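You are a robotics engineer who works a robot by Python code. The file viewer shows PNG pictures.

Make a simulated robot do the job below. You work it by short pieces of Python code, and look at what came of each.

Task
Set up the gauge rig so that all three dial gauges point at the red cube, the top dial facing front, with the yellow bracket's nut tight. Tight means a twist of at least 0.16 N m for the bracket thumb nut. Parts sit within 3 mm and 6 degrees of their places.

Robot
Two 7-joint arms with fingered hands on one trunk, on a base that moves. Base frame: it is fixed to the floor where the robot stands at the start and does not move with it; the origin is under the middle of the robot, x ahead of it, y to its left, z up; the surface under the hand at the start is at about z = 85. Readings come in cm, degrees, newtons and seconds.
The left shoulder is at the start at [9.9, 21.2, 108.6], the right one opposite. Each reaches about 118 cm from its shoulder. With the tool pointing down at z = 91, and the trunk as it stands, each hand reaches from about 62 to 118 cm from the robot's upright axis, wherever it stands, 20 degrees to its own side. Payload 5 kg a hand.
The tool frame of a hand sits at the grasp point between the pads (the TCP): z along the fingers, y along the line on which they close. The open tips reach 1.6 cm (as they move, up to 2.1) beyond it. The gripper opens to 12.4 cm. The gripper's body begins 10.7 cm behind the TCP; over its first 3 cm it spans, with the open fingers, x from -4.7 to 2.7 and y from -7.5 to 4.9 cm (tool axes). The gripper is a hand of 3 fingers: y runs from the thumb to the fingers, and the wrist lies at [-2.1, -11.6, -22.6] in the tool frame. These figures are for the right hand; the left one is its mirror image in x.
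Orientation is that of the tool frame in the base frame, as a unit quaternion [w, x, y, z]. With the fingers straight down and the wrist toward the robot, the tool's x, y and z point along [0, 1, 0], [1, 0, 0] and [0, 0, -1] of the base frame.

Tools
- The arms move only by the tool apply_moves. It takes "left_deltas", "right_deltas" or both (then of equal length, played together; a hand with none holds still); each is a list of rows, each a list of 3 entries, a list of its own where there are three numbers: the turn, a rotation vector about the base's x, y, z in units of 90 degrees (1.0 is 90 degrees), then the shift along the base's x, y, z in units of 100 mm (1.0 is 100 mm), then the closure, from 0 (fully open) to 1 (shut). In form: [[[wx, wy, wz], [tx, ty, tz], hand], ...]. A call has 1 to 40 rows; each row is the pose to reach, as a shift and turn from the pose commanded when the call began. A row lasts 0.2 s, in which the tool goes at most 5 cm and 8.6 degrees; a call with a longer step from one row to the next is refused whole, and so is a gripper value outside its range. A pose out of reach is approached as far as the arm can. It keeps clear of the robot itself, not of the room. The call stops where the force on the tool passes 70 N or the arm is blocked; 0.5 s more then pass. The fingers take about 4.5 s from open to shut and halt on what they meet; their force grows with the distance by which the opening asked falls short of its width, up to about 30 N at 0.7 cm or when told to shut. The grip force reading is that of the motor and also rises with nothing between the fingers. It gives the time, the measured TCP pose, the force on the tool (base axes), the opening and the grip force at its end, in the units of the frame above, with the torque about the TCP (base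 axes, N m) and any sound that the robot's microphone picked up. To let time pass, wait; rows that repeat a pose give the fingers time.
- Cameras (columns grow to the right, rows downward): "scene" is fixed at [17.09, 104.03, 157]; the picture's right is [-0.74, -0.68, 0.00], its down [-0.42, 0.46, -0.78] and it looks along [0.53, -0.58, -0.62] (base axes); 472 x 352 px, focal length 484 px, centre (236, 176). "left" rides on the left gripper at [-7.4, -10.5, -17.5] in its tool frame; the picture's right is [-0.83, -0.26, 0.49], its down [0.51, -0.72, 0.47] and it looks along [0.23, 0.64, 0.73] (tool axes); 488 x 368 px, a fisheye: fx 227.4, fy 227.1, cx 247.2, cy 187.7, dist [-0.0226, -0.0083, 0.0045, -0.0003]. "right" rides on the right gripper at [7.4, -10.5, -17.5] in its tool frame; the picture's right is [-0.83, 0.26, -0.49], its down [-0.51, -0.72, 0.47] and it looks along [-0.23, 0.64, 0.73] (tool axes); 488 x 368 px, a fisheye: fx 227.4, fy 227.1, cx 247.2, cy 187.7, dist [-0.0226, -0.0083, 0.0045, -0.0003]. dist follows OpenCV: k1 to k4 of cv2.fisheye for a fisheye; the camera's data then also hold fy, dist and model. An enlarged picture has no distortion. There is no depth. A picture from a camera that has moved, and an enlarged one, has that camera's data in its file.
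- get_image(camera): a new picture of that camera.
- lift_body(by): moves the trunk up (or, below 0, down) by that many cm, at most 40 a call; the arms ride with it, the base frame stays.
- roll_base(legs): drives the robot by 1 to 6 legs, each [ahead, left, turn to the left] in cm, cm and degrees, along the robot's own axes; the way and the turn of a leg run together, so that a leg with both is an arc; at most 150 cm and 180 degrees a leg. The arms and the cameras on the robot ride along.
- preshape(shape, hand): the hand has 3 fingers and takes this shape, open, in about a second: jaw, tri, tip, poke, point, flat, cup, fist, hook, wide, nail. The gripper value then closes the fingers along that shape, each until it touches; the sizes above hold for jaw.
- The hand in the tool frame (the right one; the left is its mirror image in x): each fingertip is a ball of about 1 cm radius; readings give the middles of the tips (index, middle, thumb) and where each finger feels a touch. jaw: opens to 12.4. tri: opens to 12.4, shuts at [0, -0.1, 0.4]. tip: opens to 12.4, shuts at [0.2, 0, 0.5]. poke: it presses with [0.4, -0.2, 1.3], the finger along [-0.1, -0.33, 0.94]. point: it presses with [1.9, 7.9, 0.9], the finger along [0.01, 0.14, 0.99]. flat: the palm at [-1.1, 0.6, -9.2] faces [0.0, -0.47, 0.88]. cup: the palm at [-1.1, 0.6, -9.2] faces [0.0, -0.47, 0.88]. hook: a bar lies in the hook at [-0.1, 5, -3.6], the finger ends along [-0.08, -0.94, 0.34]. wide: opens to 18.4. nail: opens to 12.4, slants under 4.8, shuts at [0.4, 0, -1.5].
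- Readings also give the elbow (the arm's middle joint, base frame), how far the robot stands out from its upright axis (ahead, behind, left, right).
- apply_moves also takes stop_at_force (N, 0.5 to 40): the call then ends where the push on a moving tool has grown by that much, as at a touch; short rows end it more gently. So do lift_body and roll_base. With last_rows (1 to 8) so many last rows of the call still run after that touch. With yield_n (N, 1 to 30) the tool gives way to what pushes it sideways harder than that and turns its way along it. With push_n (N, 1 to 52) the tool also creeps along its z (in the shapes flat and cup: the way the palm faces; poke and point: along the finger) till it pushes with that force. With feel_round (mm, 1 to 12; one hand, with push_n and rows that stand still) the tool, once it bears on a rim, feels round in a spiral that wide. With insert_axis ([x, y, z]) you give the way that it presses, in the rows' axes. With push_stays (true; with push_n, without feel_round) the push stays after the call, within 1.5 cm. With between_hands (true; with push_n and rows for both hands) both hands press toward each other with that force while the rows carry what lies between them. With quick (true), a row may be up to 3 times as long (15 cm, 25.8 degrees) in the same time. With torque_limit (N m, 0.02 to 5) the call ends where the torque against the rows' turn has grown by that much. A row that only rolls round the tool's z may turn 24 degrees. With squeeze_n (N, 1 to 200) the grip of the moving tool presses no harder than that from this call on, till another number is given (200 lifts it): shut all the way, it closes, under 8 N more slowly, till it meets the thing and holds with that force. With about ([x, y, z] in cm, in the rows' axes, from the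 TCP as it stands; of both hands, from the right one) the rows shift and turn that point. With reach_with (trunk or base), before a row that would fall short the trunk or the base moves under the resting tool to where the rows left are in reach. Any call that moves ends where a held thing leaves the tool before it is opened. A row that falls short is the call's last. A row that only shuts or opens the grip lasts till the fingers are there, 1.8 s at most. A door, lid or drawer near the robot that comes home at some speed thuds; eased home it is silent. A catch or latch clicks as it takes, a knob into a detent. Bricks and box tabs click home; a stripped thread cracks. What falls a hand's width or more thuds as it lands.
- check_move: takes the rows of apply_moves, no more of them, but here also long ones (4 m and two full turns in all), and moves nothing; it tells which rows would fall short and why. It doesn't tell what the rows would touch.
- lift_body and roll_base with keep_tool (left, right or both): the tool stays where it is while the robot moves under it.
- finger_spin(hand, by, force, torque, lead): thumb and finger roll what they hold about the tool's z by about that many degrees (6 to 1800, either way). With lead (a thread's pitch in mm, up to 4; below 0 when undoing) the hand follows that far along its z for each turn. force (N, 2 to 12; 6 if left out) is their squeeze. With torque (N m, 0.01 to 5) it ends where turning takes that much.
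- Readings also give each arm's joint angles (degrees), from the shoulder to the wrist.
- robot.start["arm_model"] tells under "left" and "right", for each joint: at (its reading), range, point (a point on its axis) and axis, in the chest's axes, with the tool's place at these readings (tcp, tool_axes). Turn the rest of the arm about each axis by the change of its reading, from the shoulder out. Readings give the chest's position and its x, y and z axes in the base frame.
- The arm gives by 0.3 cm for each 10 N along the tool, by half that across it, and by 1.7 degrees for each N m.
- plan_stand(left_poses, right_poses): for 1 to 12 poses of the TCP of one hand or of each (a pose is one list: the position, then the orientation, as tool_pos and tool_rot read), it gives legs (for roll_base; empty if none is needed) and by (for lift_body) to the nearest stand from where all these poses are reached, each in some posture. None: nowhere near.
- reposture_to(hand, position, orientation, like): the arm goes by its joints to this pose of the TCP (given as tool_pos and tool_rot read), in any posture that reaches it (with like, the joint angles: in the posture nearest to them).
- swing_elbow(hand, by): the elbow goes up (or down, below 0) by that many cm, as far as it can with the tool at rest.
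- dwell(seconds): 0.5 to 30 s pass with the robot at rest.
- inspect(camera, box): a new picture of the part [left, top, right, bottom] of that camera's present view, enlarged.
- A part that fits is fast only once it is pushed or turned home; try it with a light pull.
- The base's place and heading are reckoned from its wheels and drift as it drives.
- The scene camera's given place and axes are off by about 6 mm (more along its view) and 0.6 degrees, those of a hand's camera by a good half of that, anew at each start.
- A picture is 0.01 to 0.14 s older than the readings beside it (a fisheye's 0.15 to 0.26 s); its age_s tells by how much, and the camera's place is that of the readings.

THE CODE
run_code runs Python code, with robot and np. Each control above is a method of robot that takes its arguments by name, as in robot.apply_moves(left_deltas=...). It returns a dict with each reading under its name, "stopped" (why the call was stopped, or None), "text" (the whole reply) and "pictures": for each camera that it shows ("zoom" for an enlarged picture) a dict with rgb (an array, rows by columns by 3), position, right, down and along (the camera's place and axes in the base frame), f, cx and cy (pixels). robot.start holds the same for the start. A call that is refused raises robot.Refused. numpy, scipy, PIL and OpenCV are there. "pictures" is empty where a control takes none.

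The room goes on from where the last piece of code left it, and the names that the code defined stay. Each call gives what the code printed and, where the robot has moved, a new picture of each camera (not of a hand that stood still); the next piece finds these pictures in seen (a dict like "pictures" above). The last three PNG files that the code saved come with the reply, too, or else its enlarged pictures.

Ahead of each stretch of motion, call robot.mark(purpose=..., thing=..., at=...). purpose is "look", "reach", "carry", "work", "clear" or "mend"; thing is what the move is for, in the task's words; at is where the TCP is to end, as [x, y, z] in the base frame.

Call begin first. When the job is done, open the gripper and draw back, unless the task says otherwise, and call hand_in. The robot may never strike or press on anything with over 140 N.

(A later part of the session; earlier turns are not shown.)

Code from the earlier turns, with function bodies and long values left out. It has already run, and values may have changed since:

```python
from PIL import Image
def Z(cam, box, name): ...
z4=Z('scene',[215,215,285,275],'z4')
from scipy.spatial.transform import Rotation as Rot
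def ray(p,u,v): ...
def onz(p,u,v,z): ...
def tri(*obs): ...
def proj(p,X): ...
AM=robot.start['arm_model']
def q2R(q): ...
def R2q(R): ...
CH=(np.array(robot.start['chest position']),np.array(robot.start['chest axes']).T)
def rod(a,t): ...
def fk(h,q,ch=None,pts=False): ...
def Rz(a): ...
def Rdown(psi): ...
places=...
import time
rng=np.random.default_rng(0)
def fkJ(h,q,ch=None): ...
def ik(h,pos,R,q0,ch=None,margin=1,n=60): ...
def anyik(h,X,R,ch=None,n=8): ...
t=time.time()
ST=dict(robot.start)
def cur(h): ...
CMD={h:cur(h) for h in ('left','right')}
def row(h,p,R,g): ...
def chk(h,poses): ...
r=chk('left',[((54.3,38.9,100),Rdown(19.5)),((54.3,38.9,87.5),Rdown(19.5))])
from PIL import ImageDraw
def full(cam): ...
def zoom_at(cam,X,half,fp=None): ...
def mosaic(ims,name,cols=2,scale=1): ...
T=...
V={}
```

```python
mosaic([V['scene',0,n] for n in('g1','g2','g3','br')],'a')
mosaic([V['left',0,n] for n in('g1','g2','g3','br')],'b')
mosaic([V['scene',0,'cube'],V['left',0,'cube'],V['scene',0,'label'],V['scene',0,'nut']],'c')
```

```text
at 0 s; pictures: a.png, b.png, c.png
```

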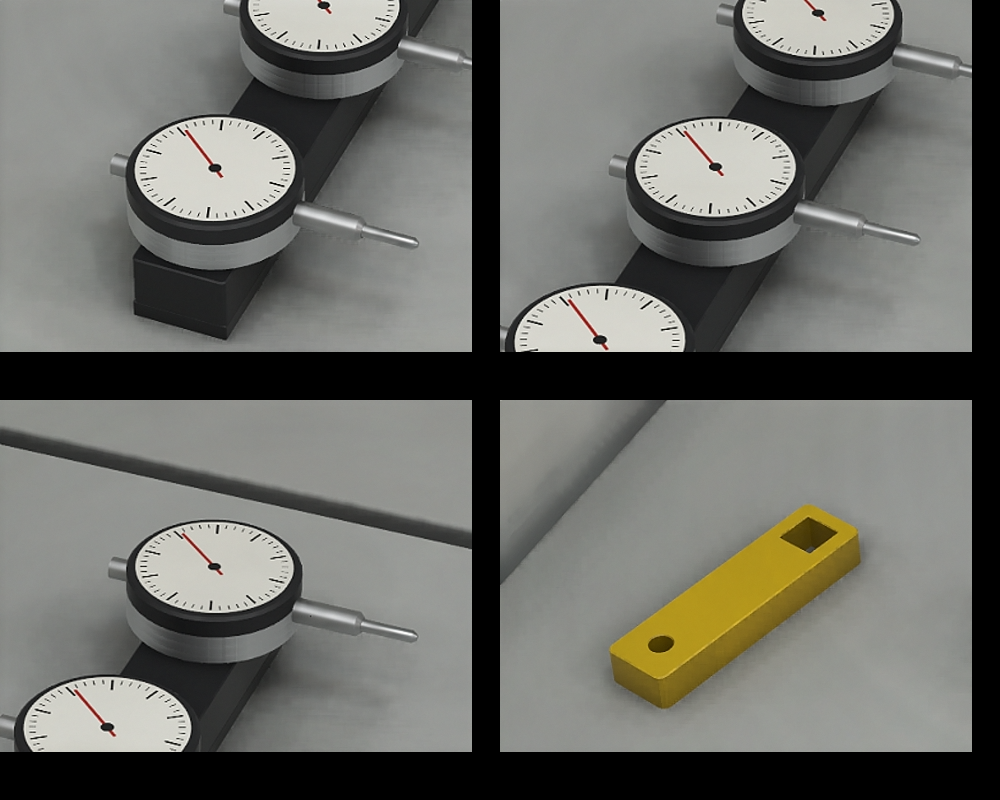

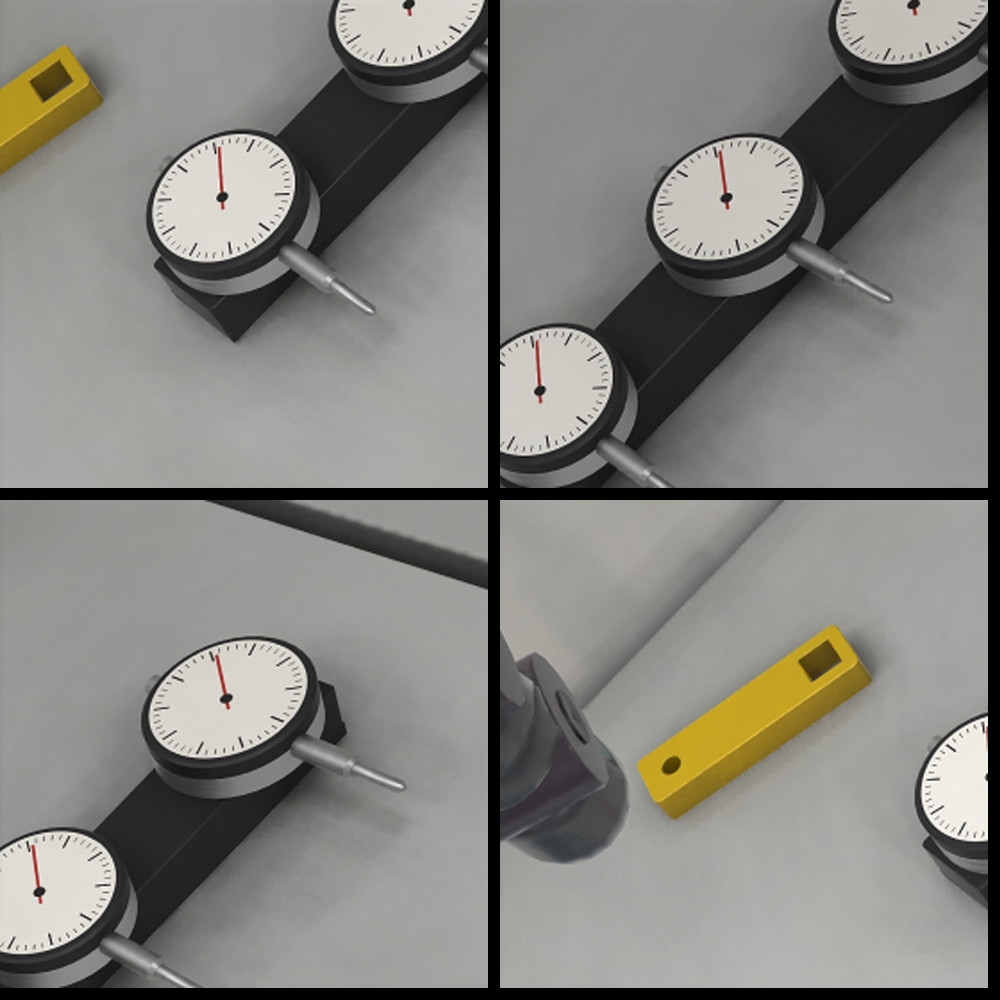

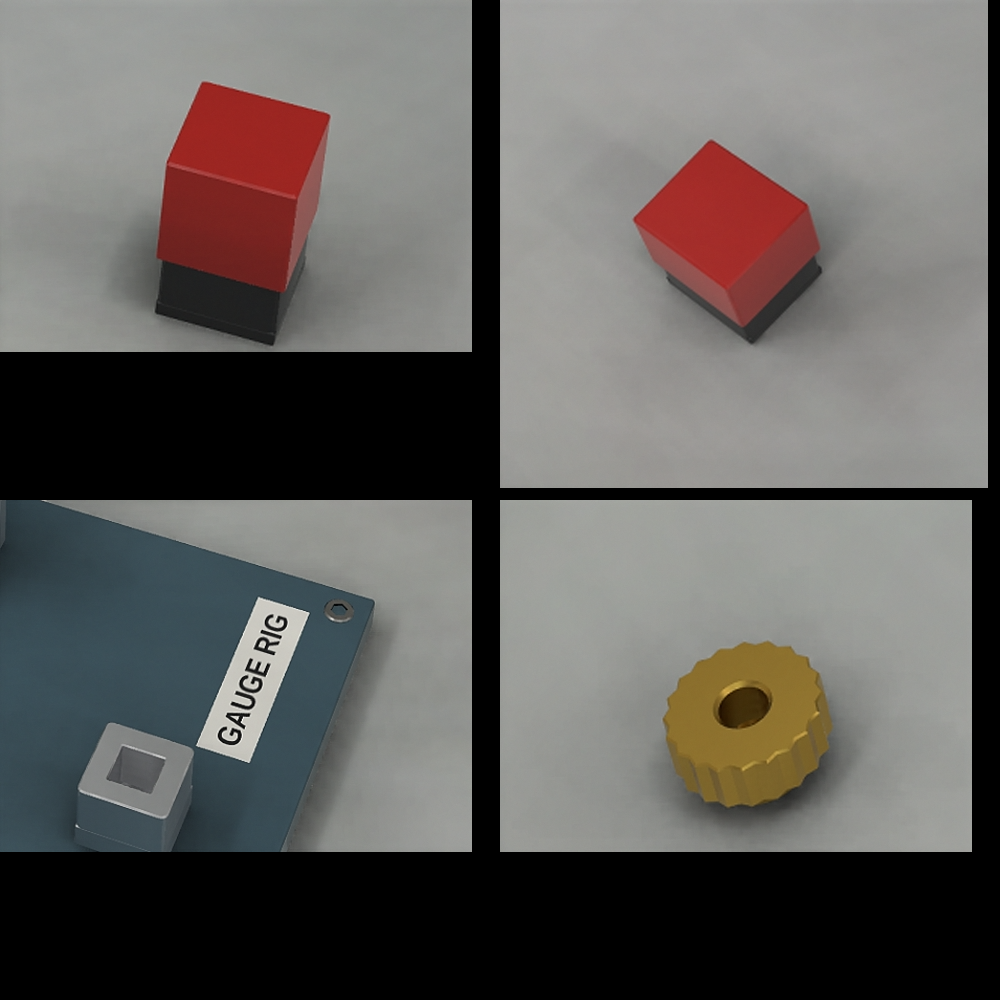

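```python
from scipy.ndimage import map_coordinates, gaussian_filter
PAR={};PRI={}
def addp(n,v,s=None):
    PAR[n]=float(v); PRI[n]=(float(v),s if s else 20.)
for c,st,sr in(('scene',.6,.5),('left',.3,.3),('right',.3,.3)):
    for i in range(3): addp(f'{c}t{i}',0,st*(1.6 if i==2 else 1));addp(f'{c}r{i}',0,sr)
for n,v in dict(px=56.7,py=62.7,pa=19.5,z0=84.8,zc=86.7,hc=.55,oc=1.1,df=8.7,dl=8.7,zs=87.5,hs=.6,os=1.25,dp=7.3,hp=1.2,zp=92.8,zst=95.6,lu=-10,lv=-6,lw=.8,ll=3.3,
   g1x=72.6,g1y=46.4,g2x=75.6,g2y=37.9,g3x=78.7,g3y=29.4,zg=89,ga=19.5,gt=7,gtz=1,rf=2.5,cx=54.3,cy=38.9,cz=88.2,ca=20,ch=1.5,bx=84.5,by=50.1,bz=86,ba=5.4,bh=.7,br=.43,bw=1.2).items(): addp(n,v)
def cam_of(p,P=None):
    P=P or PAR;c=p['cam']
    M=np.array([p['right'],p['down'],p['along']],float).T
    if '_M' not in p:
        U,_,Vt=np.linalg.svd(M);p['_M']=U@Vt
    M=p['_M']
    t=np.array([P[f'{c}t{i}'] for i in range(3)]);r=np.radians([P[f'{c}r{i}'] for i in range(3)])
    k=p.get('vid')
    if k is not None and f'v{k}t0' in P:
        t=t+[P[f'v{k}t{i}'] for i in range(3)];r=r+np.radians([P[f'v{k}r{i}'] for i in range(3)])
    th=np.linalg.norm(r);M2=M@(rod(r/th,th) if th>1e-12 else np.eye(3))
    q={k:p[k] for k in('f','cx','cy','fy','dist') if k in p}
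    q.update(position=np.array(p['position'])+M@t,right=M2[:,0],down=M2[:,1],along=M2[:,2])
    return q
def loc(x,y,a,u,v,z):
    c,s=np.cos(np.radians(a)),np.sin(np.radians(a))
    u=np.asarray(u,float);v=np.asarray(v,float)
    return np.stack([x+c*u-s*v,y+s*u+c*v,z+0*u+0*v],-1)
def PL(P,u,v,z): return loc(P['px'],P['py'],P['pa'],u,v,z)
SG=np.array([(1,-1),(-1,-1),(-1,1),(1,1)],float)
M_={}
M_['sc']=lambda P:PL(P,SG[:,0]*P['hc'],SG[:,1]*P['hc'],P['zc'])
M_['sf']=lambda P:PL(P,-P['df']+SG[:,0]*P['hs'],SG[:,1]*P['hs'],P['zs'])
M_['sl']=lambda P:PL(P,SG[:,0]*P['hs'],P['dl']+SG[:,1]*P['hs'],P['zs'])
M_['sco']=lambda P:PL(P,SG[:,0]*P['oc'],SG[:,1]*P['oc'],P['zc'])
M_['sfo']=lambda P:PL(P,-P['df']+SG[:,0]*P['os'],SG[:,1]*P['os'],P['zs'])
M_['slo']=lambda P:PL(P,SG[:,0]*P['os'],P['dl']+SG[:,1]*P['os'],P['zs'])
M_['post']=lambda P:PL(P,SG[:,0]*P['hp'],-P['dp']+SG[:,1]*P['hp'],P['zp'])
M_['postb']=lambda P:PL(P,SG[:,0]*P['hp'],-P['dp']+SG[:,1]*P['hp'],P['z0'])
M_['stud']=lambda P:PL(P,[0],[-P['dp']],P['zst'])
M_['label']=lambda P:PL(P,P['lu']+SG[:,0]*P['lw'],P['lv']+SG[:,1]*P['ll'],P['z0']+.02)
M_['cube']=lambda P:loc(P['cx'],P['cy'],P['ca'],SG[:,0]*P['ch'],SG[:,1]*P['ch'],P['cz'])
M_['cubeb']=lambda P:loc(P['cx'],P['cy'],P['ca'],SG[:,0]*P['ch'],SG[:,1]*P['ch'],P['cz']-2*P['ch'])
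M_['bsq']=lambda P:loc(P['bx'],P['by'],P['ba'],SG[:,0]*P['bh'],SG[:,1]*P['bh'],P['bz'])
M_['bho']=lambda P:loc(P['bx'],P['by'],P['ba'],[0],[P['dp']],P['bz'])
for g in('g1','g2','g3'):
    M_[g]=lambda P,g=g:np.vstack([loc(P[g+'x'],P[g+'y'],P['ga'],[0],[0],P['zg']+.06),loc(P[g+'x'],P[g+'y'],P['ga'],[-P['gt']],[0],P['zg']-P['gtz'])])
OBS=[]
def ob(p,m,uv,s=1.5):
    idx=[i for i,x in enumerate(uv) if x is not None]
    OBS.append(dict(p=p,m=m,idx=idx,uv=np.array([uv[i] for i in idx],float),s=s))
s_=lambda n:V['scene',0,n];l_=lambda n:V['left',0,n];r_=lambda n:V['right',0,n]
ob(s_('sc'),'sc',[(238,137),(300,154),(276,206),(211,187)]);ob(s_('sf'),'sf',[(230,120),(302,141),(280,198),(205,177)]);ob(s_('sl'),'sl',[(233,114),(302,137),(275,196),(202,172)])
ob(s_('post'),'stud',[(248,110)]);ob(s_('post'),'post',[(210,170),(335,204),(287,294),(159,257)])
z4['cam']='scene';ob(z4,'postb',[None,(262,268),(233,320),(160,299)])
ob(l_('sc'),'sc',[(228,204),(251,231),(226,255),(204,230)]);ob(l_('sf'),'sf',[(222,187),(253,222),(222,258),(191,220)])
ob(l_('post'),'stud',[(204,204)]);ob(l_('post'),'post',[(255,185),(308,241),(247,305),(194,247)]);ob(l_('post'),'postb',[None,(404,323),(349,381),None])
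ob(l_('label'),'label',[(284,125),(326,167),(173,325),(134,279)]);ob(s_('label'),'label',[(259,97),(309,113),(250,262),(197,245)])
for g,a,b in(('g1',[(215,168),(418,244)],[(222,197),(376,312)]),('g2',[(215,166),(420,241)],[(227,198),(393,300)]),('g3',[(214,166),(418,238)],[(226,198),(406,288)])):
    ob(s_(g),g,a);ob(l_(g),g,b)
ob(r_('g1'),'g1',[(273,229),(162,379)]);ob(r_('g3'),'g3',[(267,195),(183,433)])
ob(s_('cube'),'cube',[(204,81),(331,114),(297,197),(167,162)],2);ob(s_('cube'),'cubeb',[None,None,(285,292),(157,258)],2)
ob(l_('cube'),'cube',[(211,139),(308,206),(230,288),(133,219)],2);ob(l_('cube'),'cubeb',[None,(321,248),(243,326),None],2)
ob(s_('br'),'bho',[(161,244)]);ob(l_('br'),'bho',[(171,265)]);ob(r_('br'),'bho',[(180,211)])
ob(s_('br'),'bsq',[(307,117),(337,133),(309,153),(279,137)]);ob(l_('br'),'bsq',[(325,139),(342,163),(315,181),(298,158)]);ob(r_('br'),'bsq',[(392,297),(370,316),(331,298),(358,283)])
EDG=[];EXTRA=[]
def resid(P,detail=False):
    out=[];cache={}
    for o in OBS+EDG:
        k=id(o['p'])
        if k not in cache: cache[k]=cam_of(o['p'],P)
        if o['m'] not in cache: cache[o['m']]=M_[o['m']](P)
        d=proj(cache[k],cache[o['m']][o['idx']])-o['uv']
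        r=(d*o['n']).sum(1) if 'n' in o else d.ravel()
        if detail: print(o['p']['cam'],o['p'].get('vid'),o['m'],len(r),round(float(np.sqrt((r**2).mean())),2))
        out.append(r/o['s'])
    for e in EXTRA: out.append(np.atleast_1d(e(P)))
    return np.concatenate(out)
def solve(show=True):
    names=list(PAR);mu=np.array([PRI[n][0] for n in names]);sg=np.array([PRI[n][1] for n in names])
    def f(x):
        r=resid(dict(zip(names,x)))
        r=np.sign(r)*np.sqrt(2*1.5**2*(np.sqrt(1+(r/1.5)**2)-1))
        return np.r_[r,(x-mu)/sg]
    x=np.array([PAR[n] for n in names])
    for it in range(8):
        r=f(x);J=np.array([(f(x+1e-4*e)-r)/1e-4 for e in np.eye(len(x))]).T
        dx=-np.linalg.solve(J.T@J,J.T@r)
        a=1
        while (f(x+a*dx)**2).sum()>(r**2).sum() and a>.01:a/=2
        x=x+a*dx
        if abs(a*dx).max()<2e-3:break
    sd=np.sqrt(np.diag(np.linalg.inv(J.T@J)))
    PAR.update(zip(names,map(float,x)))
    if show: print('chi2',round((f(x)**2).sum(),1),len(r),'; '.join(f'{n}={v:.2f}±{s:.2f}' for n,v,s in zip(names,x,sd) if n[0]!='v'))
t=time.time();solve();print(time.time()-t);_=resid(PAR,True)
```

```text
chi2 63.5 233 scenet0=0.46±0.39; scener0=0.58±0.14; scenet1=-0.05±0.35; scener1=-0.19±0.17; scenet2=0.46±0.65; scener2=0.70±0.15; leftt0=-0.28±0.23; leftr0=-0.26±0.15; leftt1=0.15±0.23; leftr1=-0.13±0.16; leftt2=0.30±0.31; leftr2=0.00±0.15; rightt0=0.20±0.26; rightr0=-0.03±0.22; rightt1=0.09±0.24; rightr1=0.07±0.24; rightt2=0.10±0.37; rightr2=0.07±0.19; px=56.20±0.30; py=62.79±0.32; pa=19.49±0.20; z0=86.50±0.53; zc=88.27±0.51; hc=0.55±0.01; oc=1.10±20.00; df=8.38±0.08; dl=8.39±0.08; zs=88.86±0.51; hs=0.65±0.01; os=1.25±20.00; dp=7.18±0.07; hp=1.26±0.01; zp=93.91±0.47; zst=97.00±0.45; lu=-9.97±0.09; lv=-6.18±0.06; lw=0.79±0.02; ll=2.98±0.03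; g1x=72.62±0.39; g1y=46.35±0.26; g2x=75.62±0.41; g2y=37.87±0.25; g3x=78.62±0.43; g3y=29.40±0.26; zg=89.54±0.52; ga=19.65±0.29; gt=6.81±0.07; gtz=0.89±0.05; rf=2.50±20.00; cx=53.80±0.29; cy=39.68±0.23; cz=90.07±0.51; ca=19.44±0.47; ch=1.47±0.02; bx=84.35±0.48; by=50.03±0.29; bz=86.75±0.55; ba=4.60±0.40; bh=0.71±0.01; br=0.43±20.00; bw=1.20±20.00
0.5935719013214111
scene None sc 8 1.24
scene None sf 8 1.2
scene None sl 8 1.63
scene None stud 2 0.08
scene None post 8 0.64
scene None postb 6 1.0
left None sc 8 0.97
left None sf 8 1.21
left None stud 2 0.59
left None post 8 0.79
left None postb 4 1.02
left None label 8 0.36
scene None label 8 0.45
scene None g1 4 0.47
left None g1 4 0.54
scene None g2 4 0.41
left None g2 4 0.42
scene None g3 4 0.53
left None g3 4 0.3
right None g1 4 0.53
right None g3 4 0.16
scene None cube 8 0.5
scene None cubeb 4 0.52
left None cube 8 1.02
left None cubeb 4 0.54
scene None bho 2 0.22
left None bho 2 0.73
right None bho 2 0.52
scene None bsq 8 0.37
left None bsq 8 1.88
right None bsq 8 1.49
at 0 s; pictures: none, as the robot has not moved
```

```python
from scipy.spatial.transform import Slerp
def upd(r,quiet=False,h='left'):
    ST.update({k:v for k,v in r.items() if k!='pictures'})
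    if not quiet:
        print('\n'.join(l for l in r['text'].split('\n') if not l.startswith(('right_','stands','trunk travel','chest axes','robot x','left_shape'))));print('--')
    return r
def path(h,wps,g=None,g0=None,vmax=3.5,wmax=7.5,start=None,blend=3,gspan=(0,1),nmin=2):
    p0,Rs=start or cur(h)
    Ps=[p0]+[np.array(w[0],float) for w in wps];Rs_=[Rs]+[w[1] for w in wps]
    L=[max(np.linalg.norm(Ps[i+1]-Ps[i])/(wps[i][2] if len(wps[i])>2 else vmax),np.degrees(Rot.from_matrix(Rs_[i+1]@Rs_[i].T).magnitude())/wmax,1e-3) for i in range(len(wps))]
    s=np.r_[0,np.cumsum(L)];sl=Slerp(s,Rot.from_matrix(Rs_))
    n=max(nmin,int(np.ceil(s[-1]+(1.4 if s[-1]>2 else 0))))
    w=np.ones(n)
    if n>=4: w[0]=.5;w[-1]=.35;w[-2]=.75
    t=np.minimum(np.cumsum(w)/w.sum()*s[-1],s[-1])
    Pa=np.array(Ps);out=[]
    for k,tt in enumerate(t):
        p=np.array([np.interp(tt,s,Pa[:,i]) for i in range(3)])
        a=np.clip(((k+1)/n-gspan[0])/(gspan[1]-gspan[0]),0,1)
        out.append((p,sl(tt).as_matrix(),g if g0 is None else g0+(g-g0)*a))
    return out
GR={'left':0.,'right':0.}
def rows_of(h,pp):
    CMD[h]=cur(h);return [row(h,*x) for x in pp]
def go(h,wps,g=None,check=True,quiet=False,kw=None,**k):
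    g=GR[h] if g is None else g
    pp=path(h,wps,g,GR[h],**k);rows=rows_of(h,pp)
    assert len(rows)<=40,len(rows)
    if check:
        c=robot.check_move(**{h+'_deltas':rows})
        if 'every row is in reach' not in c['text']:
            print(c['text']);raise RuntimeError('not in reach')
    r=robot.apply_moves(**{h+'_deltas':rows},**(kw or {}));GR[h]=g
    return upd(r,quiet)
def gv(op): return 1-op/12.4
Rc=Rdown(19.5);tgt=np.array([PAR['cx'],PAR['cy'],95.5])-Rc@[0.4,0,0]
robot.mark(purpose='reach',thing='red cube',at=[float(tgt[0]),float(tgt[1]),89.3])
r=go('left',[(tgt,Rc)],g=gv(5.5),vmax=2.6)
```

```text
clock: 3.1
left_tool_pos: [54.01, 39.3, 95.69]
left_tool_rot: [0.0, 0.58, 0.815, -0.001]
left_force: [-0.3, 0.4, 0.0]
left_ft_torque: [0.0, 0.0, 0.0]
left_opening: 5.63
left_gripper_force: 0.0
left_fingertips: [[-0.85, 3.73, 0.45], [1.49, 3.78, 0.47], [-0.02, -3.97, 0.43]]
left_joint angles: [19.6, 88.2, 34.0, 141.0, 68.1, -88.5, 67.5]
left_elbow: [12.78, 68.99, 108.0]
left joints allow a turn about the tool's z of: [240.0, -120.0]
chest position: [8.18, -0.04, 109.7]
--
at 3 s; pictures: scene, left
```

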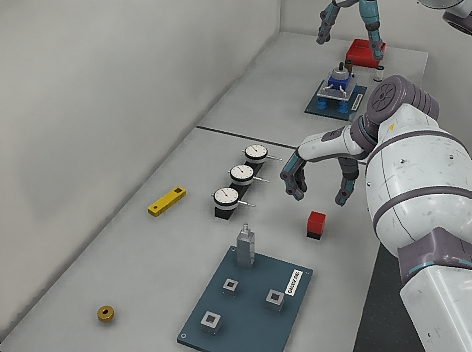

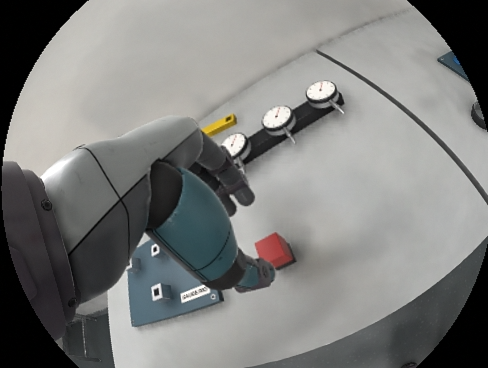

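```python
def targets():
    P=PAR
    return {'sc':(PL(P,0,0,P['zc']),2.5),'sf':(PL(P,-P['df'],0,P['zs']),2.8),'sl':(PL(P,0,P['dl'],P['zs']),2.8),'post':(PL(P,0,-P['dp'],P['zp']+1),3.2),
     'cube':((P['cx'],P['cy'],P['cz']-1.5),3.8),'label':(PL(P,P['lu'],P['lv'],P['z0']),4.5),'br':(loc(P['bx'],P['by'],P['ba'],0,3.6,P['bz']),6),
     **{g:(loc(P[g+'x'],P[g+'y'],P['ga'],-1.7,0,P['zg']-.7),5.6) for g in('g1','g2','g3')}}
VID=[0];VPOSE={}
def newview():
    VID[0]+=1;k=VID[0];VPOSE[k]=dict(ST);return k
def usev(k):
    if f'v{k}t0' not in PAR:
        for i in range(3):addp(f'v{k}t{i}',0,.04);addp(f'v{k}r{i}',0,.06)
def zat(cam,X,half,k=None):
    fp=full(cam);fp['cam']=cam;c=cam_of(fp);c['rgb']=fp['rgb']
    p=zoom_at(cam,X,half,c)
    if p is not None and cam!='scene':p['vid']=k
    return p
def snap(names,cam='left',k=None):
    k=k or newview();Tg=targets()
    for n in names:
        p=zat(cam,*Tg[n],k)
        if p is not None: V[cam,k,n]=p
    return k
def tipsW(st=None,h='left'):
    st=st or ST
    return np.array(st[h+'_tool_pos'])+np.array(st[h+'_fingertips'])@q2R(st[h+'_tool_rot']).T
def overlay(p,models=(),pts=None,tips=False,lines=()):
    im=Image.fromarray(p['rgb']).copy();d=ImageDraw.Draw(im);c=cam_of(p)
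    for m in models:
        for u,v in proj(c,M_[m](PAR)): d.ellipse([u-1,v-1,u+1,v+1],fill=(0,255,0))
    if pts is not None:
        for u,v in proj(c,pts): d.ellipse([u-1,v-1,u+1,v+1],fill=(255,0,255))
    for L in lines:
        d.line([tuple(x) for x in proj(c,L)],fill=(0,255,255))
    if tips:
        for X in tipsW():
            e=X-c['position'];e/=np.linalg.norm(e);a=np.cross(e,[0,0,1]);a/=np.linalg.norm(a);b=np.cross(e,a)
            d.line([tuple(x) for x in proj(c,[X+np.cos(t)*a+np.sin(t)*b for t in np.linspace(0,6.284,40)])],fill=(255,255,0))
    return im
k=snap(['cube','g2','g3','label','sf','sc']);print(k)
ALL=['sc','sf','sl','post','stud','label','cube','cubeb','g1','g2','g3','bsq','bho']
mosaic([overlay(V['left',k,n],ALL,tips=True) for n in('cube','g2','g3','label')],'a')
p=zat('scene',cur('left')[0]-[0,0,2],7);V['scene',k,'hand']=p
mosaic([overlay(V['left',k,n],ALL) for n in('sf','sc')]+[overlay(p,ALL,tips=True),overlay(zat('left',cur('left')[0],6,k),tips=True)],'b')
```

```text
1
at 3 s; pictures: a.png, b.png
```

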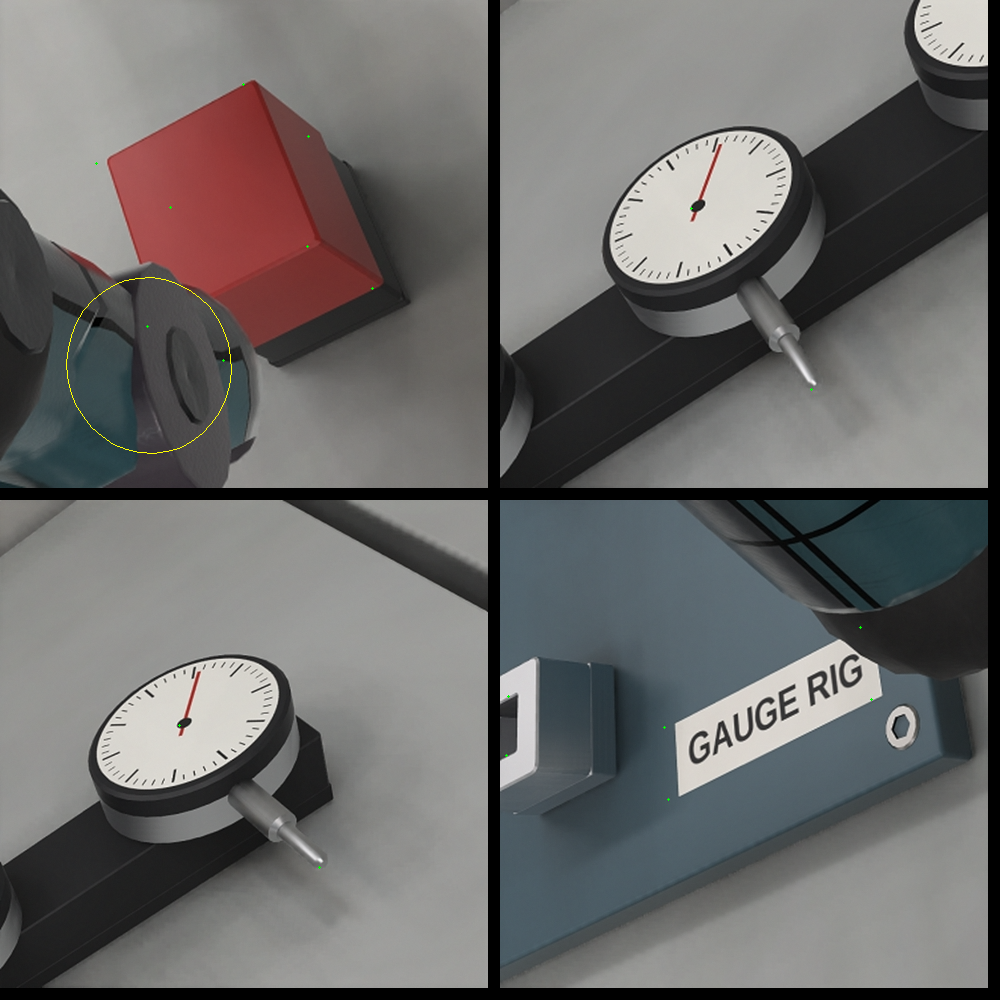

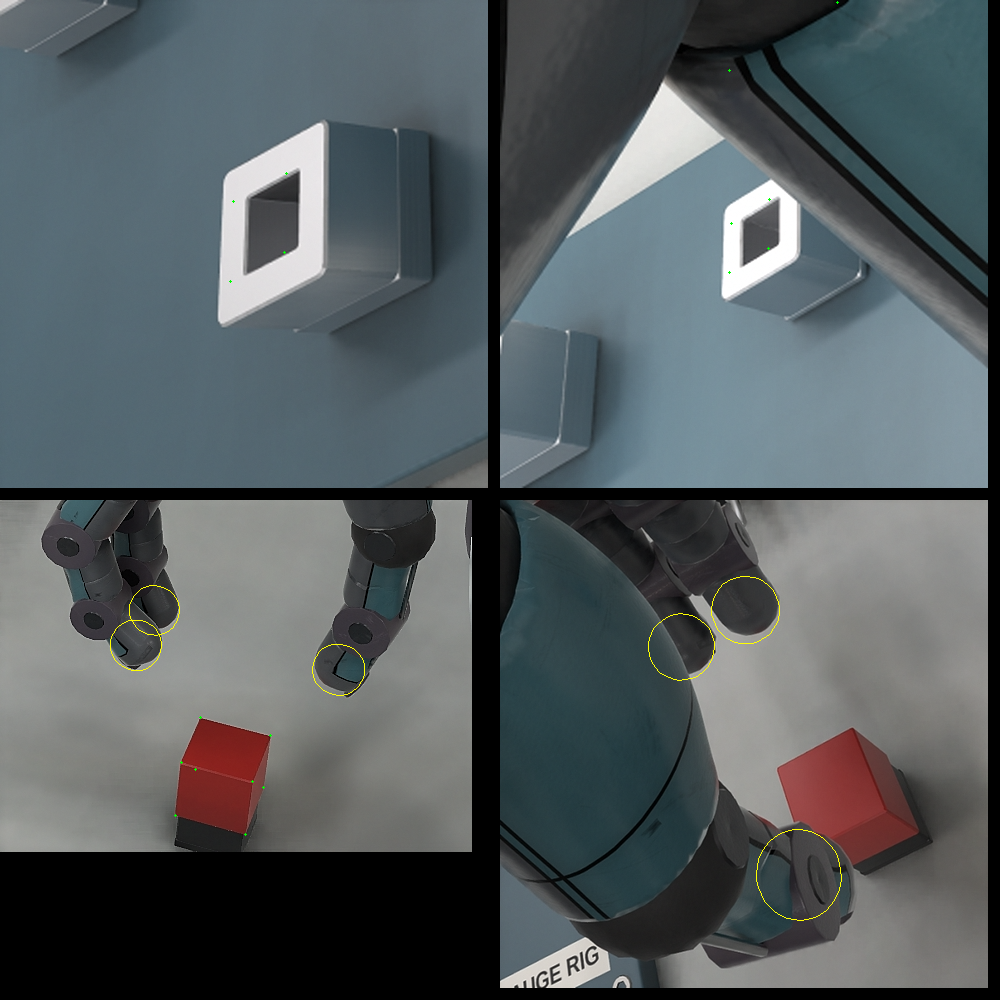

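```python
usev(1);l1=lambda n:V['left',1,n]
ob(l1('cube'),'cube',[(253,79),(318,241),None,(106,160)],2.5);ob(l1('cube'),'cubeb',[None,(385,283),None,None],2.5)
ob(l1('g2'),'g2',[(198,205),(315,388)]);ob(l1('g3'),'g3',[(184,222),(325,366)])
ob(l1('label'),'label',[None,(382,197),(178,297),(175,223)])
ob(l1('sf'),'sf',[(301,166),(299,247),(243,277),(246,196)]);ob(l1('sc'),'sc',[(281,194),(280,243),(239,268),(241,219)])
solve()
def sqpts(C,n=6,m=.2):
    t=np.linspace(m,1-m,n)[:,None];return np.vstack([C[i]+(C[(i+1)%4]-C[i])*t for i in range(4)])
def sqtan(C,n=6): return np.repeat(np.roll(C,-1,0)-C,n,0)
TAN={}
for m in('sc','sf','sl','sco','sfo','slo','post','label','cube','bsq'):
    M_['e'+m]=lambda P,m=m:sqpts(M_[m](P));TAN['e'+m]=lambda P,m=m:sqtan(M_[m](P))
th_=np.linspace(0,2*np.pi,24,endpoint=False)+.05;CIR=np.stack([np.cos(th_),np.sin(th_),0*th_],1);CT=np.stack([np.sin(th_),-np.cos(th_),0*th_],1)
for g in('g1','g2','g3'):
    M_['e'+g]=lambda P,g=g:np.array([P[g+'x'],P[g+'y'],P['zg']])+P['rf']*CIR;TAN['e'+g]=lambda P:CT
M_['ebho']=lambda P:M_['bho'](P)+P['br']*CIR;TAN['ebho']=lambda P:CT
def chan(p,c):
    a=p['rgb'].astype(float)
    im={'g':a.mean(2),'r':a[...,0]-(a[...,1]+a[...,2])/2,'y':(a[...,0]+a[...,1])/2-a[...,2],'R':a[...,0]}[c]
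    return gaussian_filter(im,.8)
def findedges(p,X,Tn,pol,c='g',rad=5,thr=8):
    cm=cam_of(p);uv=proj(cm,X);t=proj(cm,X+1e-3*Tn)-uv;t/=np.linalg.norm(t,axis=1)[:,None]
    n=np.stack([t[:,1],-t[:,0]],1)
    im=chan(p,c);H,W=im.shape;s=np.arange(-rad,rad+.01,.25);idx=[];out=[]
    for i in range(len(X)):
        if not(rad+3<uv[i,0]<W-rad-3 and rad+3<uv[i,1]<H-rad-3):continue
        pr=np.mean([map_coordinates(im,[(uv[i,1]+n[i,1]*s+t[i,1]*o-.5),(uv[i,0]+n[i,0]*s+t[i,0]*o-.5)],order=1) for o in(-2,-1,0,1,2)],0)
        gr=gaussian_filter(np.gradient(pr,.25),2);gr=abs(gr) if pol==0 else gr*pol
        j=gr.argmax()
        if gr[j]<thr or j<2 or j>len(s)-3:continue
        idx.append(i);out.append(uv[i]+n[i]*s[j])
    return idx,np.array(out),n[idx]
def edge(p,m,pol,c='g',rad=5,thr=8,s=1.,only=None):
    global EDG
    idx,uv,n=findedges(p,M_[m](PAR),TAN[m](PAR),pol,c,rad,thr)
    if only is not None:
        k=[j for j,i in enumerate(idx) if i in only];idx=[idx[j] for j in k];uv=uv[k];n=n[k]
    EDG=[o for o in EDG if not(o['p'] is p and o['m']==m)]
    if len(idx)>=3: EDG.append(dict(p=p,m=m,idx=idx,uv=uv,n=n,s=s))
    return len(idx)
def autoedge(key,rad=5):
    p=V[key];n=key[2];o=[]
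    if n in('g1','g2','g3'):o=[edge(p,'e'+n,-1,thr=25,rad=rad,s=.8)]
    if n=='label':o=[edge(p,'elabel',-1,thr=15,rad=rad,s=.8)]
    if n in('sc','sf','sl'):o=[edge(p,'e'+n+'o',-1,'R',thr=10,rad=rad,s=2),edge(p,'e'+n,1,rad=rad,s=2)]
    return o
PAR['oc']=1.15;PAR['os']=1.27
for key in V: print(key,autoedge(key,8),end=' ')
solve(False)
for key in V: autoedge(key,4)
solve();_=resid(PAR,True)
```

```text
chi2 79.4 277 scenet0=0.10±0.28; scener0=0.60±0.12; scenet1=0.06±0.28; scener1=-0.14±0.15; scenet2=0.33±0.28; scener2=0.73±0.14; leftt0=-0.29±0.21; leftr0=-0.25±0.12; leftt1=0.06±0.20; leftr1=-0.13±0.10; leftt2=0.51±0.25; leftr2=0.00±0.14; rightt0=0.24±0.22; rightr0=-0.06±0.20; rightt1=-0.03±0.20; rightr1=0.18±0.22; rightt2=0.29±0.30; rightr2=0.10±0.18; px=56.53±0.18; py=62.88±0.16; pa=19.45±0.18; z0=86.15±0.28; zc=87.94±0.28; hc=0.56±0.01; oc=1.10±20.00; df=8.43±0.02; dl=8.43±0.03; zs=88.53±0.28; hs=0.66±0.01; os=1.25±20.00; dp=7.22±0.02; hp=1.27±0.01; zp=93.61±0.27; zst=96.72±0.27; lu=-10.03±0.03; lv=-6.22±0.02; lw=0.80±0.01; ll=3.00±0.02; g1x=72.98±0.18; g1y=46.36±0.16; g2x=75.98±0.18; g2y=37.86±0.16; g3x=78.99±0.19; g3y=29.34±0.17; zg=89.28±0.28; ga=19.45±0.25; gt=6.84±0.04; gtz=0.89±0.04; rf=2.50±20.00; cx=54.09±0.19; cy=39.67±0.17; cz=89.78±0.27; ca=19.58±0.39; ch=1.48±0.01; bx=84.76±0.19; by=50.06±0.16; bz=86.46±0.29; ba=4.55±0.39; bh=0.72±0.01; br=0.43±20.00; bw=1.20±20.00
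('scene', 0, 'sc') [24, 24] ('scene', 0, 'sf') [24, 24] ('scene', 0, 'sl') [24, 24] ('scene', 0, 'post') [] ('scene', 0, 'cube') [] ('scene', 0, 'g1') [24] ('scene', 0, 'g2') [24] ('scene', 0, 'g3') [24] ('scene', 0, 'br') [] ('scene', 0, 'nut') [] ('scene', 0, 'label') [24] ('scene', 0, 'sa') [] ('scene', 0, 'sd') [] ('left', 0, 'sc') [24, 24] ('left', 0, 'sf') [24, 24] ('left', 0, 'post') [] ('left', 0, 'cube') [] ('left', 0, 'g1') [24] ('left', 0, 'g2') [24] ('left', 0, 'g3') [24] ('left', 0, 'br') [] ('left', 0, 'label') [24] ('left', 0, 'sa') [] ('right', 0, 'cube') [] ('right', 0, 'g1') [24] ('right', 0, 'g2') [24] ('right', 0, 'g3') [24] ('right', 0, 'br') [] ('left', 1, 'cube') [] ('left', 1, 'g2') [24] ('left', 1, 'g3') [24] ('left', 1, 'label') [21] ('left', 1, 'sf') [24, 24] ('left', 1, 'sc') [20, 24] ('scene', 1, 'hand') [] chi2 176.4 942 scenet0=0.09±0.24; scener0=0.40±0.06; scenet1=-0.26±0.22; scener1=-0.19±0.13; scenet2=0.38±0.24; scener2=0.75±0.12; leftt0=-0.29±0.19; leftr0=-0.28±0.10; leftt1=0.02±0.18; leftr1=-0.16±0.08; leftt2=0.64±0.24; leftr2=0.08±0.12; rightt0=0.16±0.20; rightr0=-0.11±0.15; rightt1=-0.06±0.19; rightr1=0.16±0.14; rightt2=0.41±0.26; rightr2=0.18±0.14; px=56.60±0.16; py=62.95±0.14; pa=19.37±0.16; z0=86.13±0.26; zc=87.92±0.26; hc=0.55±0.00; oc=1.10±0.01; df=8.43±0.02; dl=8.43±0.02; zs=88.52±0.26; hs=0.65±0.00; os=1.29±0.00; dp=7.23±0.02; hp=1.26±0.01; zp=93.60±0.26; zst=96.71±0.26; lu=-10.01±0.02; lv=-6.23±0.01; lw=0.80±0.00; ll=3.01±0.01; g1x=73.06±0.16; g1y=46.43±0.14; g2x=76.06±0.17; g2y=37.92±0.15; g3x=79.06±0.17; g3y=29.42±0.16; zg=89.21±0.26; ga=19.37±0.20; gt=6.85±0.02; gtz=0.92±0.03; rf=2.51±0.01; cx=54.15±0.17; cy=39.75±0.15; cz=89.74±0.26; ca=19.54±0.38; ch=1.48±0.01; bx=84.86±0.17; by=50.12±0.15; bz=86.35±0.27; ba=4.46±0.38; bh=0.72±0.01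; br=0.43±20.00; bw=1.20±20.00
scene None sc 8 1.64
scene None sf 8 1.63
scene None sl 8 2.07
scene None stud 2 0.31
scene None post 8 0.79
scene None postb 6 0.99
left None sc 8 1.04
left None sf 8 1.52
left None stud 2 1.02
left None post 8 0.78
left None postb 4 0.93
left None label 8 0.5
scene None label 8 0.73
scene None g1 4 0.87
left None g1 4 1.09
scene None g2 4 0.5
left None g2 4 1.05
scene None g3 4 0.54
left None g3 4 0.61
right None g1 4 0.64
right None g3 4 0.48
scene None cube 8 0.69
scene None cubeb 4 0.44
left None cube 8 1.01
left None cubeb 4 0.74
scene None bho 2 0.5
left None bho 2 0.45
right None bho 2 0.47
scene None bsq 8 0.42
left None bsq 8 1.9
right None bsq 8 1.52
left 1 cube 6 0.8
left 1 cubeb 2 1.2
left 1 g2 4 1.41
left 1 g3 4 0.87
left 1 label 6 0.61
left 1 sf 8 1.76
left 1 sc 8 1.73
scene None esco 24 0.41
scene None esc 24 0.67
scene None esfo 24 0.69
scene None esf 24 0.81
scene None eslo 24 0.62
scene None esl 24 0.94
scene None eg1 24 0.15
scene None eg2 24 0.12
scene None eg3 24 0.13
scene None elabel 24 0.18
left None esco 24 0.77
left None esc 24 0.55
left None esfo 24 0.73
left None esf 24 0.54
left None eg1 24 0.1
left None eg2 24 0.11
left None eg3 24 0.15
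left None elabel 24 0.13
right None eg1 24 0.1
right None eg2 24 0.15
right None eg3 24 0.14
left 1 eg2 24 0.18
left 1 eg3 24 0.23
left 1 elabel 21 0.22
left 1 esfo 24 1.57
left 1 esf 24 0.95
left 1 esco 20 0.77
left 1 esc 24 0.75
at 3 s; pictures: none, as the robot has not moved
```

```python
Rc=Rdown(19.4);tgt=np.array([PAR['cx'],PAR['cy'],89.0])-Rc@[0.3,-0.08,0]
r=go('left',[(tgt,Rc)],g=gv(4.2),vmax=1.6)
def grip(h,g,n=1,**kw):
    r=robot.apply_moves(**{h+'_deltas':[[[0,0,0],[0,0,0],g]]*n},**kw);GR[h]=g;return upd(r)
r=grip('left',1.0,squeeze_n=25)
k=snap(['cube']);snap(['cube'],'scene',k)
mosaic([overlay(V['left',k,'cube'],ALL,tips=True),overlay(V['scene',k,'cube'],ALL,tips=True)],'a')
```

```text
clock: 4.7
left_tool_pos: [54.21, 39.45, 88.91]
left_tool_rot: [0.001, 0.576, 0.818, -0.002]
left_force: [0.4, 0.7, 0.5]
left_ft_torque: [-0.05, 0.01, -0.03]
left_opening: 4.31
left_gripper_force: 0.1
left_fingertips: [[-0.83, 3.07, 0.5], [1.53, 3.05, 0.48], [0.03, -3.13, 0.32]]
left_joint angles: [15.2, 85.0, 28.2, 142.2, 58.3, -84.6, 69.2]
left_elbow: [12.21, 68.67, 105.14]
left joints allow a turn about the tool's z of: [240.0, -110.0]
chest position: [8.18, -0.02, 109.7]
--
clock: 6.4
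left_tool_pos: [54.2, 39.43, 88.94]
left_tool_rot: [0.001, 0.576, 0.818, -0.002]
left_force: [0.0, 1.5, 1.1]
left_mean force: [0.09, -0.05, 0.08]
left_ft_torque: [-0.01, 0.01, 0.02]
left_opening: 2.34
left_gripper_force: 24.7
left_fingertips: [[-0.84, 1.7, 0.52], [1.72, 1.82, 0.42], [-0.01, -2.71, 0.26]]
left_touch: [[-0.81, 0.98, 0.46], [1.59, 1.07, 0.37], [-0.05, -2.0, 0.32]]
left_joint angles: [15.2, 84.9, 28.3, 142.2, 58.3, -84.6, 69.2]
left_elbow: [12.21, 68.67, 105.14]
left joints allow a turn about the tool's z of: [240.0, -110.0]
chest position: [8.17, -0.03, 109.7]
--
at 6 s; pictures: scene, left, a.png
```

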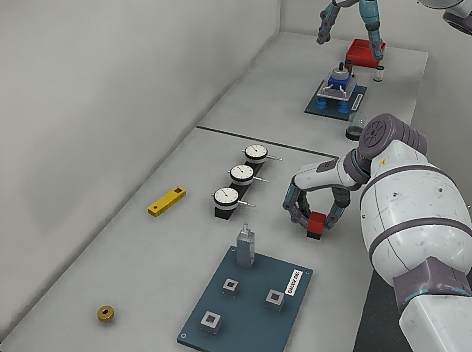

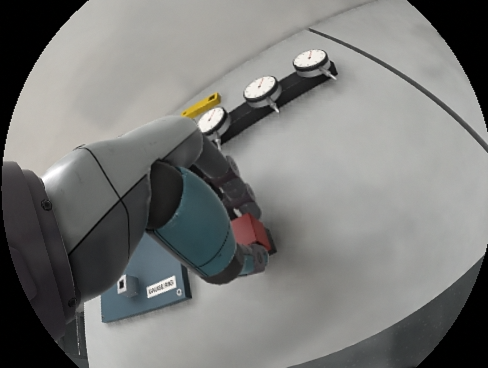

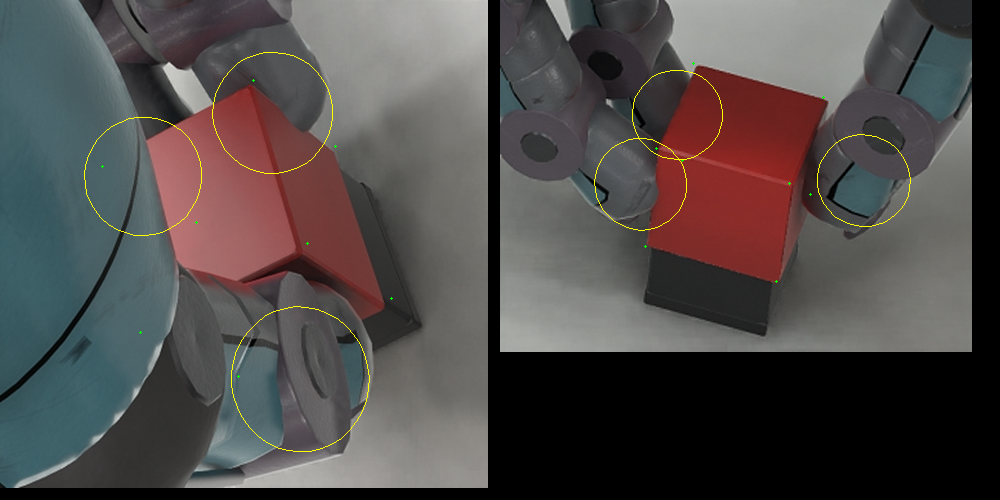

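```python
snap(['g1','g2','g3','label','sf'],'left',k)
mosaic([overlay(V['left',k,n],ALL) for n in('g2','g3','label','sf')],'a')
p=zat('scene',cur('left')[0]+[0,0,1],6);V['scene',k,'hand']=p
im=overlay(p,ALL,tips=True);im.resize((im.width*2,im.height*2),Image.LANCZOS).save('b.png')
for kk in (1,k):
    pp=V['left',kk,'g2'];R=q2R(VPOSE[kk]['left_tool_rot'])
    print((pp['position']-np.array(VPOSE[kk]['left_tool_pos']))@R, np.array([pp['right'],pp['down'],pp['along']])@R, VPOSE[kk]['left_tool_rot'])
```

```text
[ -7.5   -10.539 -17.384] [[-0.832 -0.26   0.491]
 [ 0.504 -0.723  0.472]
 [ 0.232  0.64   0.732]] [0.0, 0.58, 0.815, -0.001]
[ -7.451 -10.54  -17.419] [[-0.83  -0.261  0.493]
 [ 0.507 -0.721  0.472]
 [ 0.232  0.641  0.731]] [0.001, 0.576, 0.818, -0.002]
at 6 s; pictures: a.png, b.png
```

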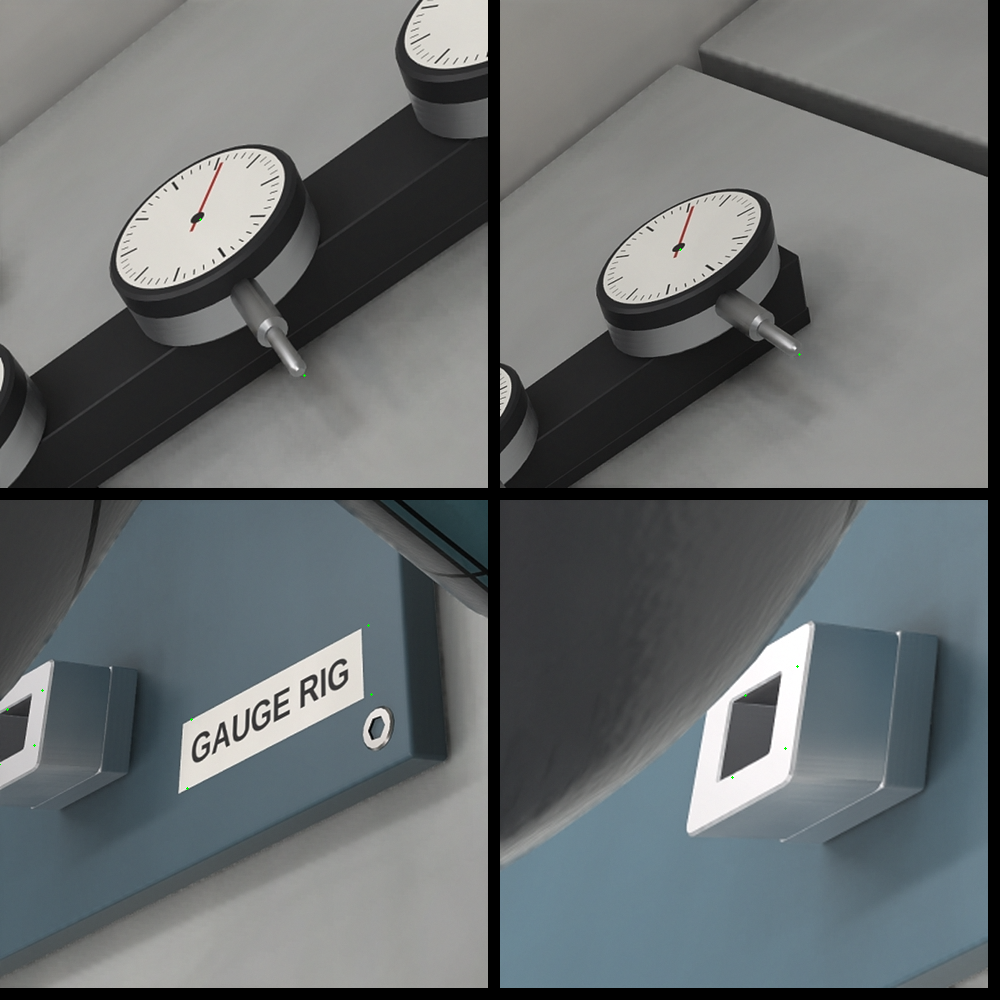

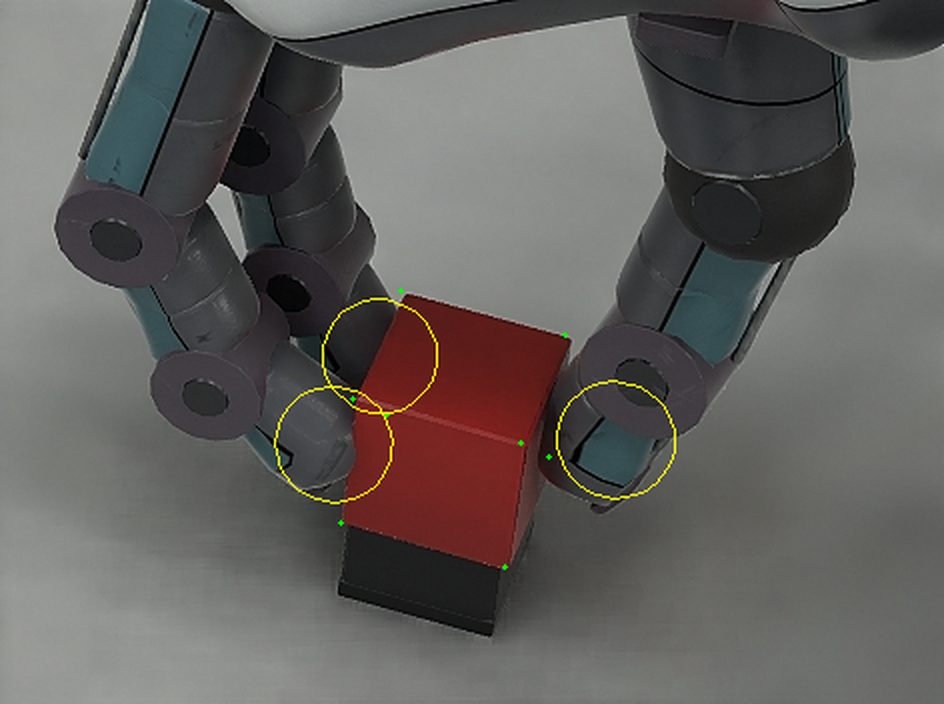

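```python
usev(2);l2=lambda n:V['left',2,n]
ob(l2('g2'),'g2',[(197,217),None]);ob(l2('g3'),'g3',[(178,247),None])
ob(l2('label'),'label',[(362,128),(364,198),(178,294),(184,223)])
ob(l2('sf'),'sf',[(283,168),(271,254),(217,283),(230,201)],2.5)
solve(False)
for key in V:
    if key[1]==2 and key[2] in('g2','g3','label'):print(key,autoedge(key,5))
solve()
def intool(X,st=None,h='left'):
    st=st or ST;return (np.array(X)-np.array(st[h+'_tool_pos']))@q2R(st[h+'_tool_rot'])
print(intool([PAR['cx'],PAR['cy'],PAR['cz']-1.5]),{n:round(v,3) for n,v in PAR.items() if n[0]=='v'})
mosaic([overlay(V['left',2,'cube'],ALL,tips=True),overlay(V['scene',2,'cube'],ALL,tips=True),overlay(V['left',2,'sf'],ALL)],'a')
```

```text
('left', 2, 'g2') [24]
('left', 2, 'g3') [24]
('left', 2, 'label') [24]
chi2 193.8 1040 scenet0=0.11±0.23; scener0=0.39±0.05; scenet1=-0.34±0.22; scener1=-0.18±0.12; scenet2=0.65±0.21; scener2=0.75±0.11; leftt0=-0.32±0.19; leftr0=-0.29±0.10; leftt1=-0.03±0.17; leftr1=-0.13±0.08; leftt2=0.72±0.22; leftr2=0.08±0.12; rightt0=0.08±0.19; rightr0=-0.12±0.15; rightt1=-0.11±0.18; rightr1=0.14±0.13; rightt2=0.40±0.25; rightr2=0.18±0.13; px=56.60±0.13; py=62.89±0.12; pa=19.37±0.16; z0=86.29±0.26; zc=88.07±0.26; hc=0.54±0.00; oc=1.10±0.01; df=8.39±0.01; dl=8.40±0.02; zs=88.67±0.26; hs=0.65±0.00; os=1.29±0.00; dp=7.20±0.02; hp=1.26±0.01; zp=93.73±0.26; zst=96.83±0.26; lu=-9.97±0.02; lv=-6.21±0.01; lw=0.80±0.00; ll=3.00±0.01; g1x=73.00±0.14; g1y=46.42±0.12; g2x=75.99±0.15; g2y=37.95±0.13; g3x=78.98±0.16; g3y=29.47±0.14; zg=89.35±0.26; ga=19.37±0.20; gt=6.82±0.02; gtz=0.92±0.03; rf=2.50±0.00; cx=54.16±0.15; cy=39.77±0.14; cz=89.88±0.26; ca=19.54±0.38; ch=1.47±0.01; bx=84.75±0.14; by=50.10±0.13; bz=86.50±0.26; ba=4.46±0.38; bh=0.71±0.01; br=0.43±20.00; bw=1.20±20.00
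[0.331 0.08  0.563] {'v1t0': -0.05, 'v1r0': -0.042, 'v1t1': 0.018, 'v1r1': -0.07, 'v1t2': -0.065, 'v1r2': 0.097, 'v2t0': 0.029, 'v2r0': 0.017, 'v2t1': 0.002, 'v2r1': 0.044, 'v2t2': 0.072, 'v2r2': 0.003}
at 6 s; pictures: a.png
```

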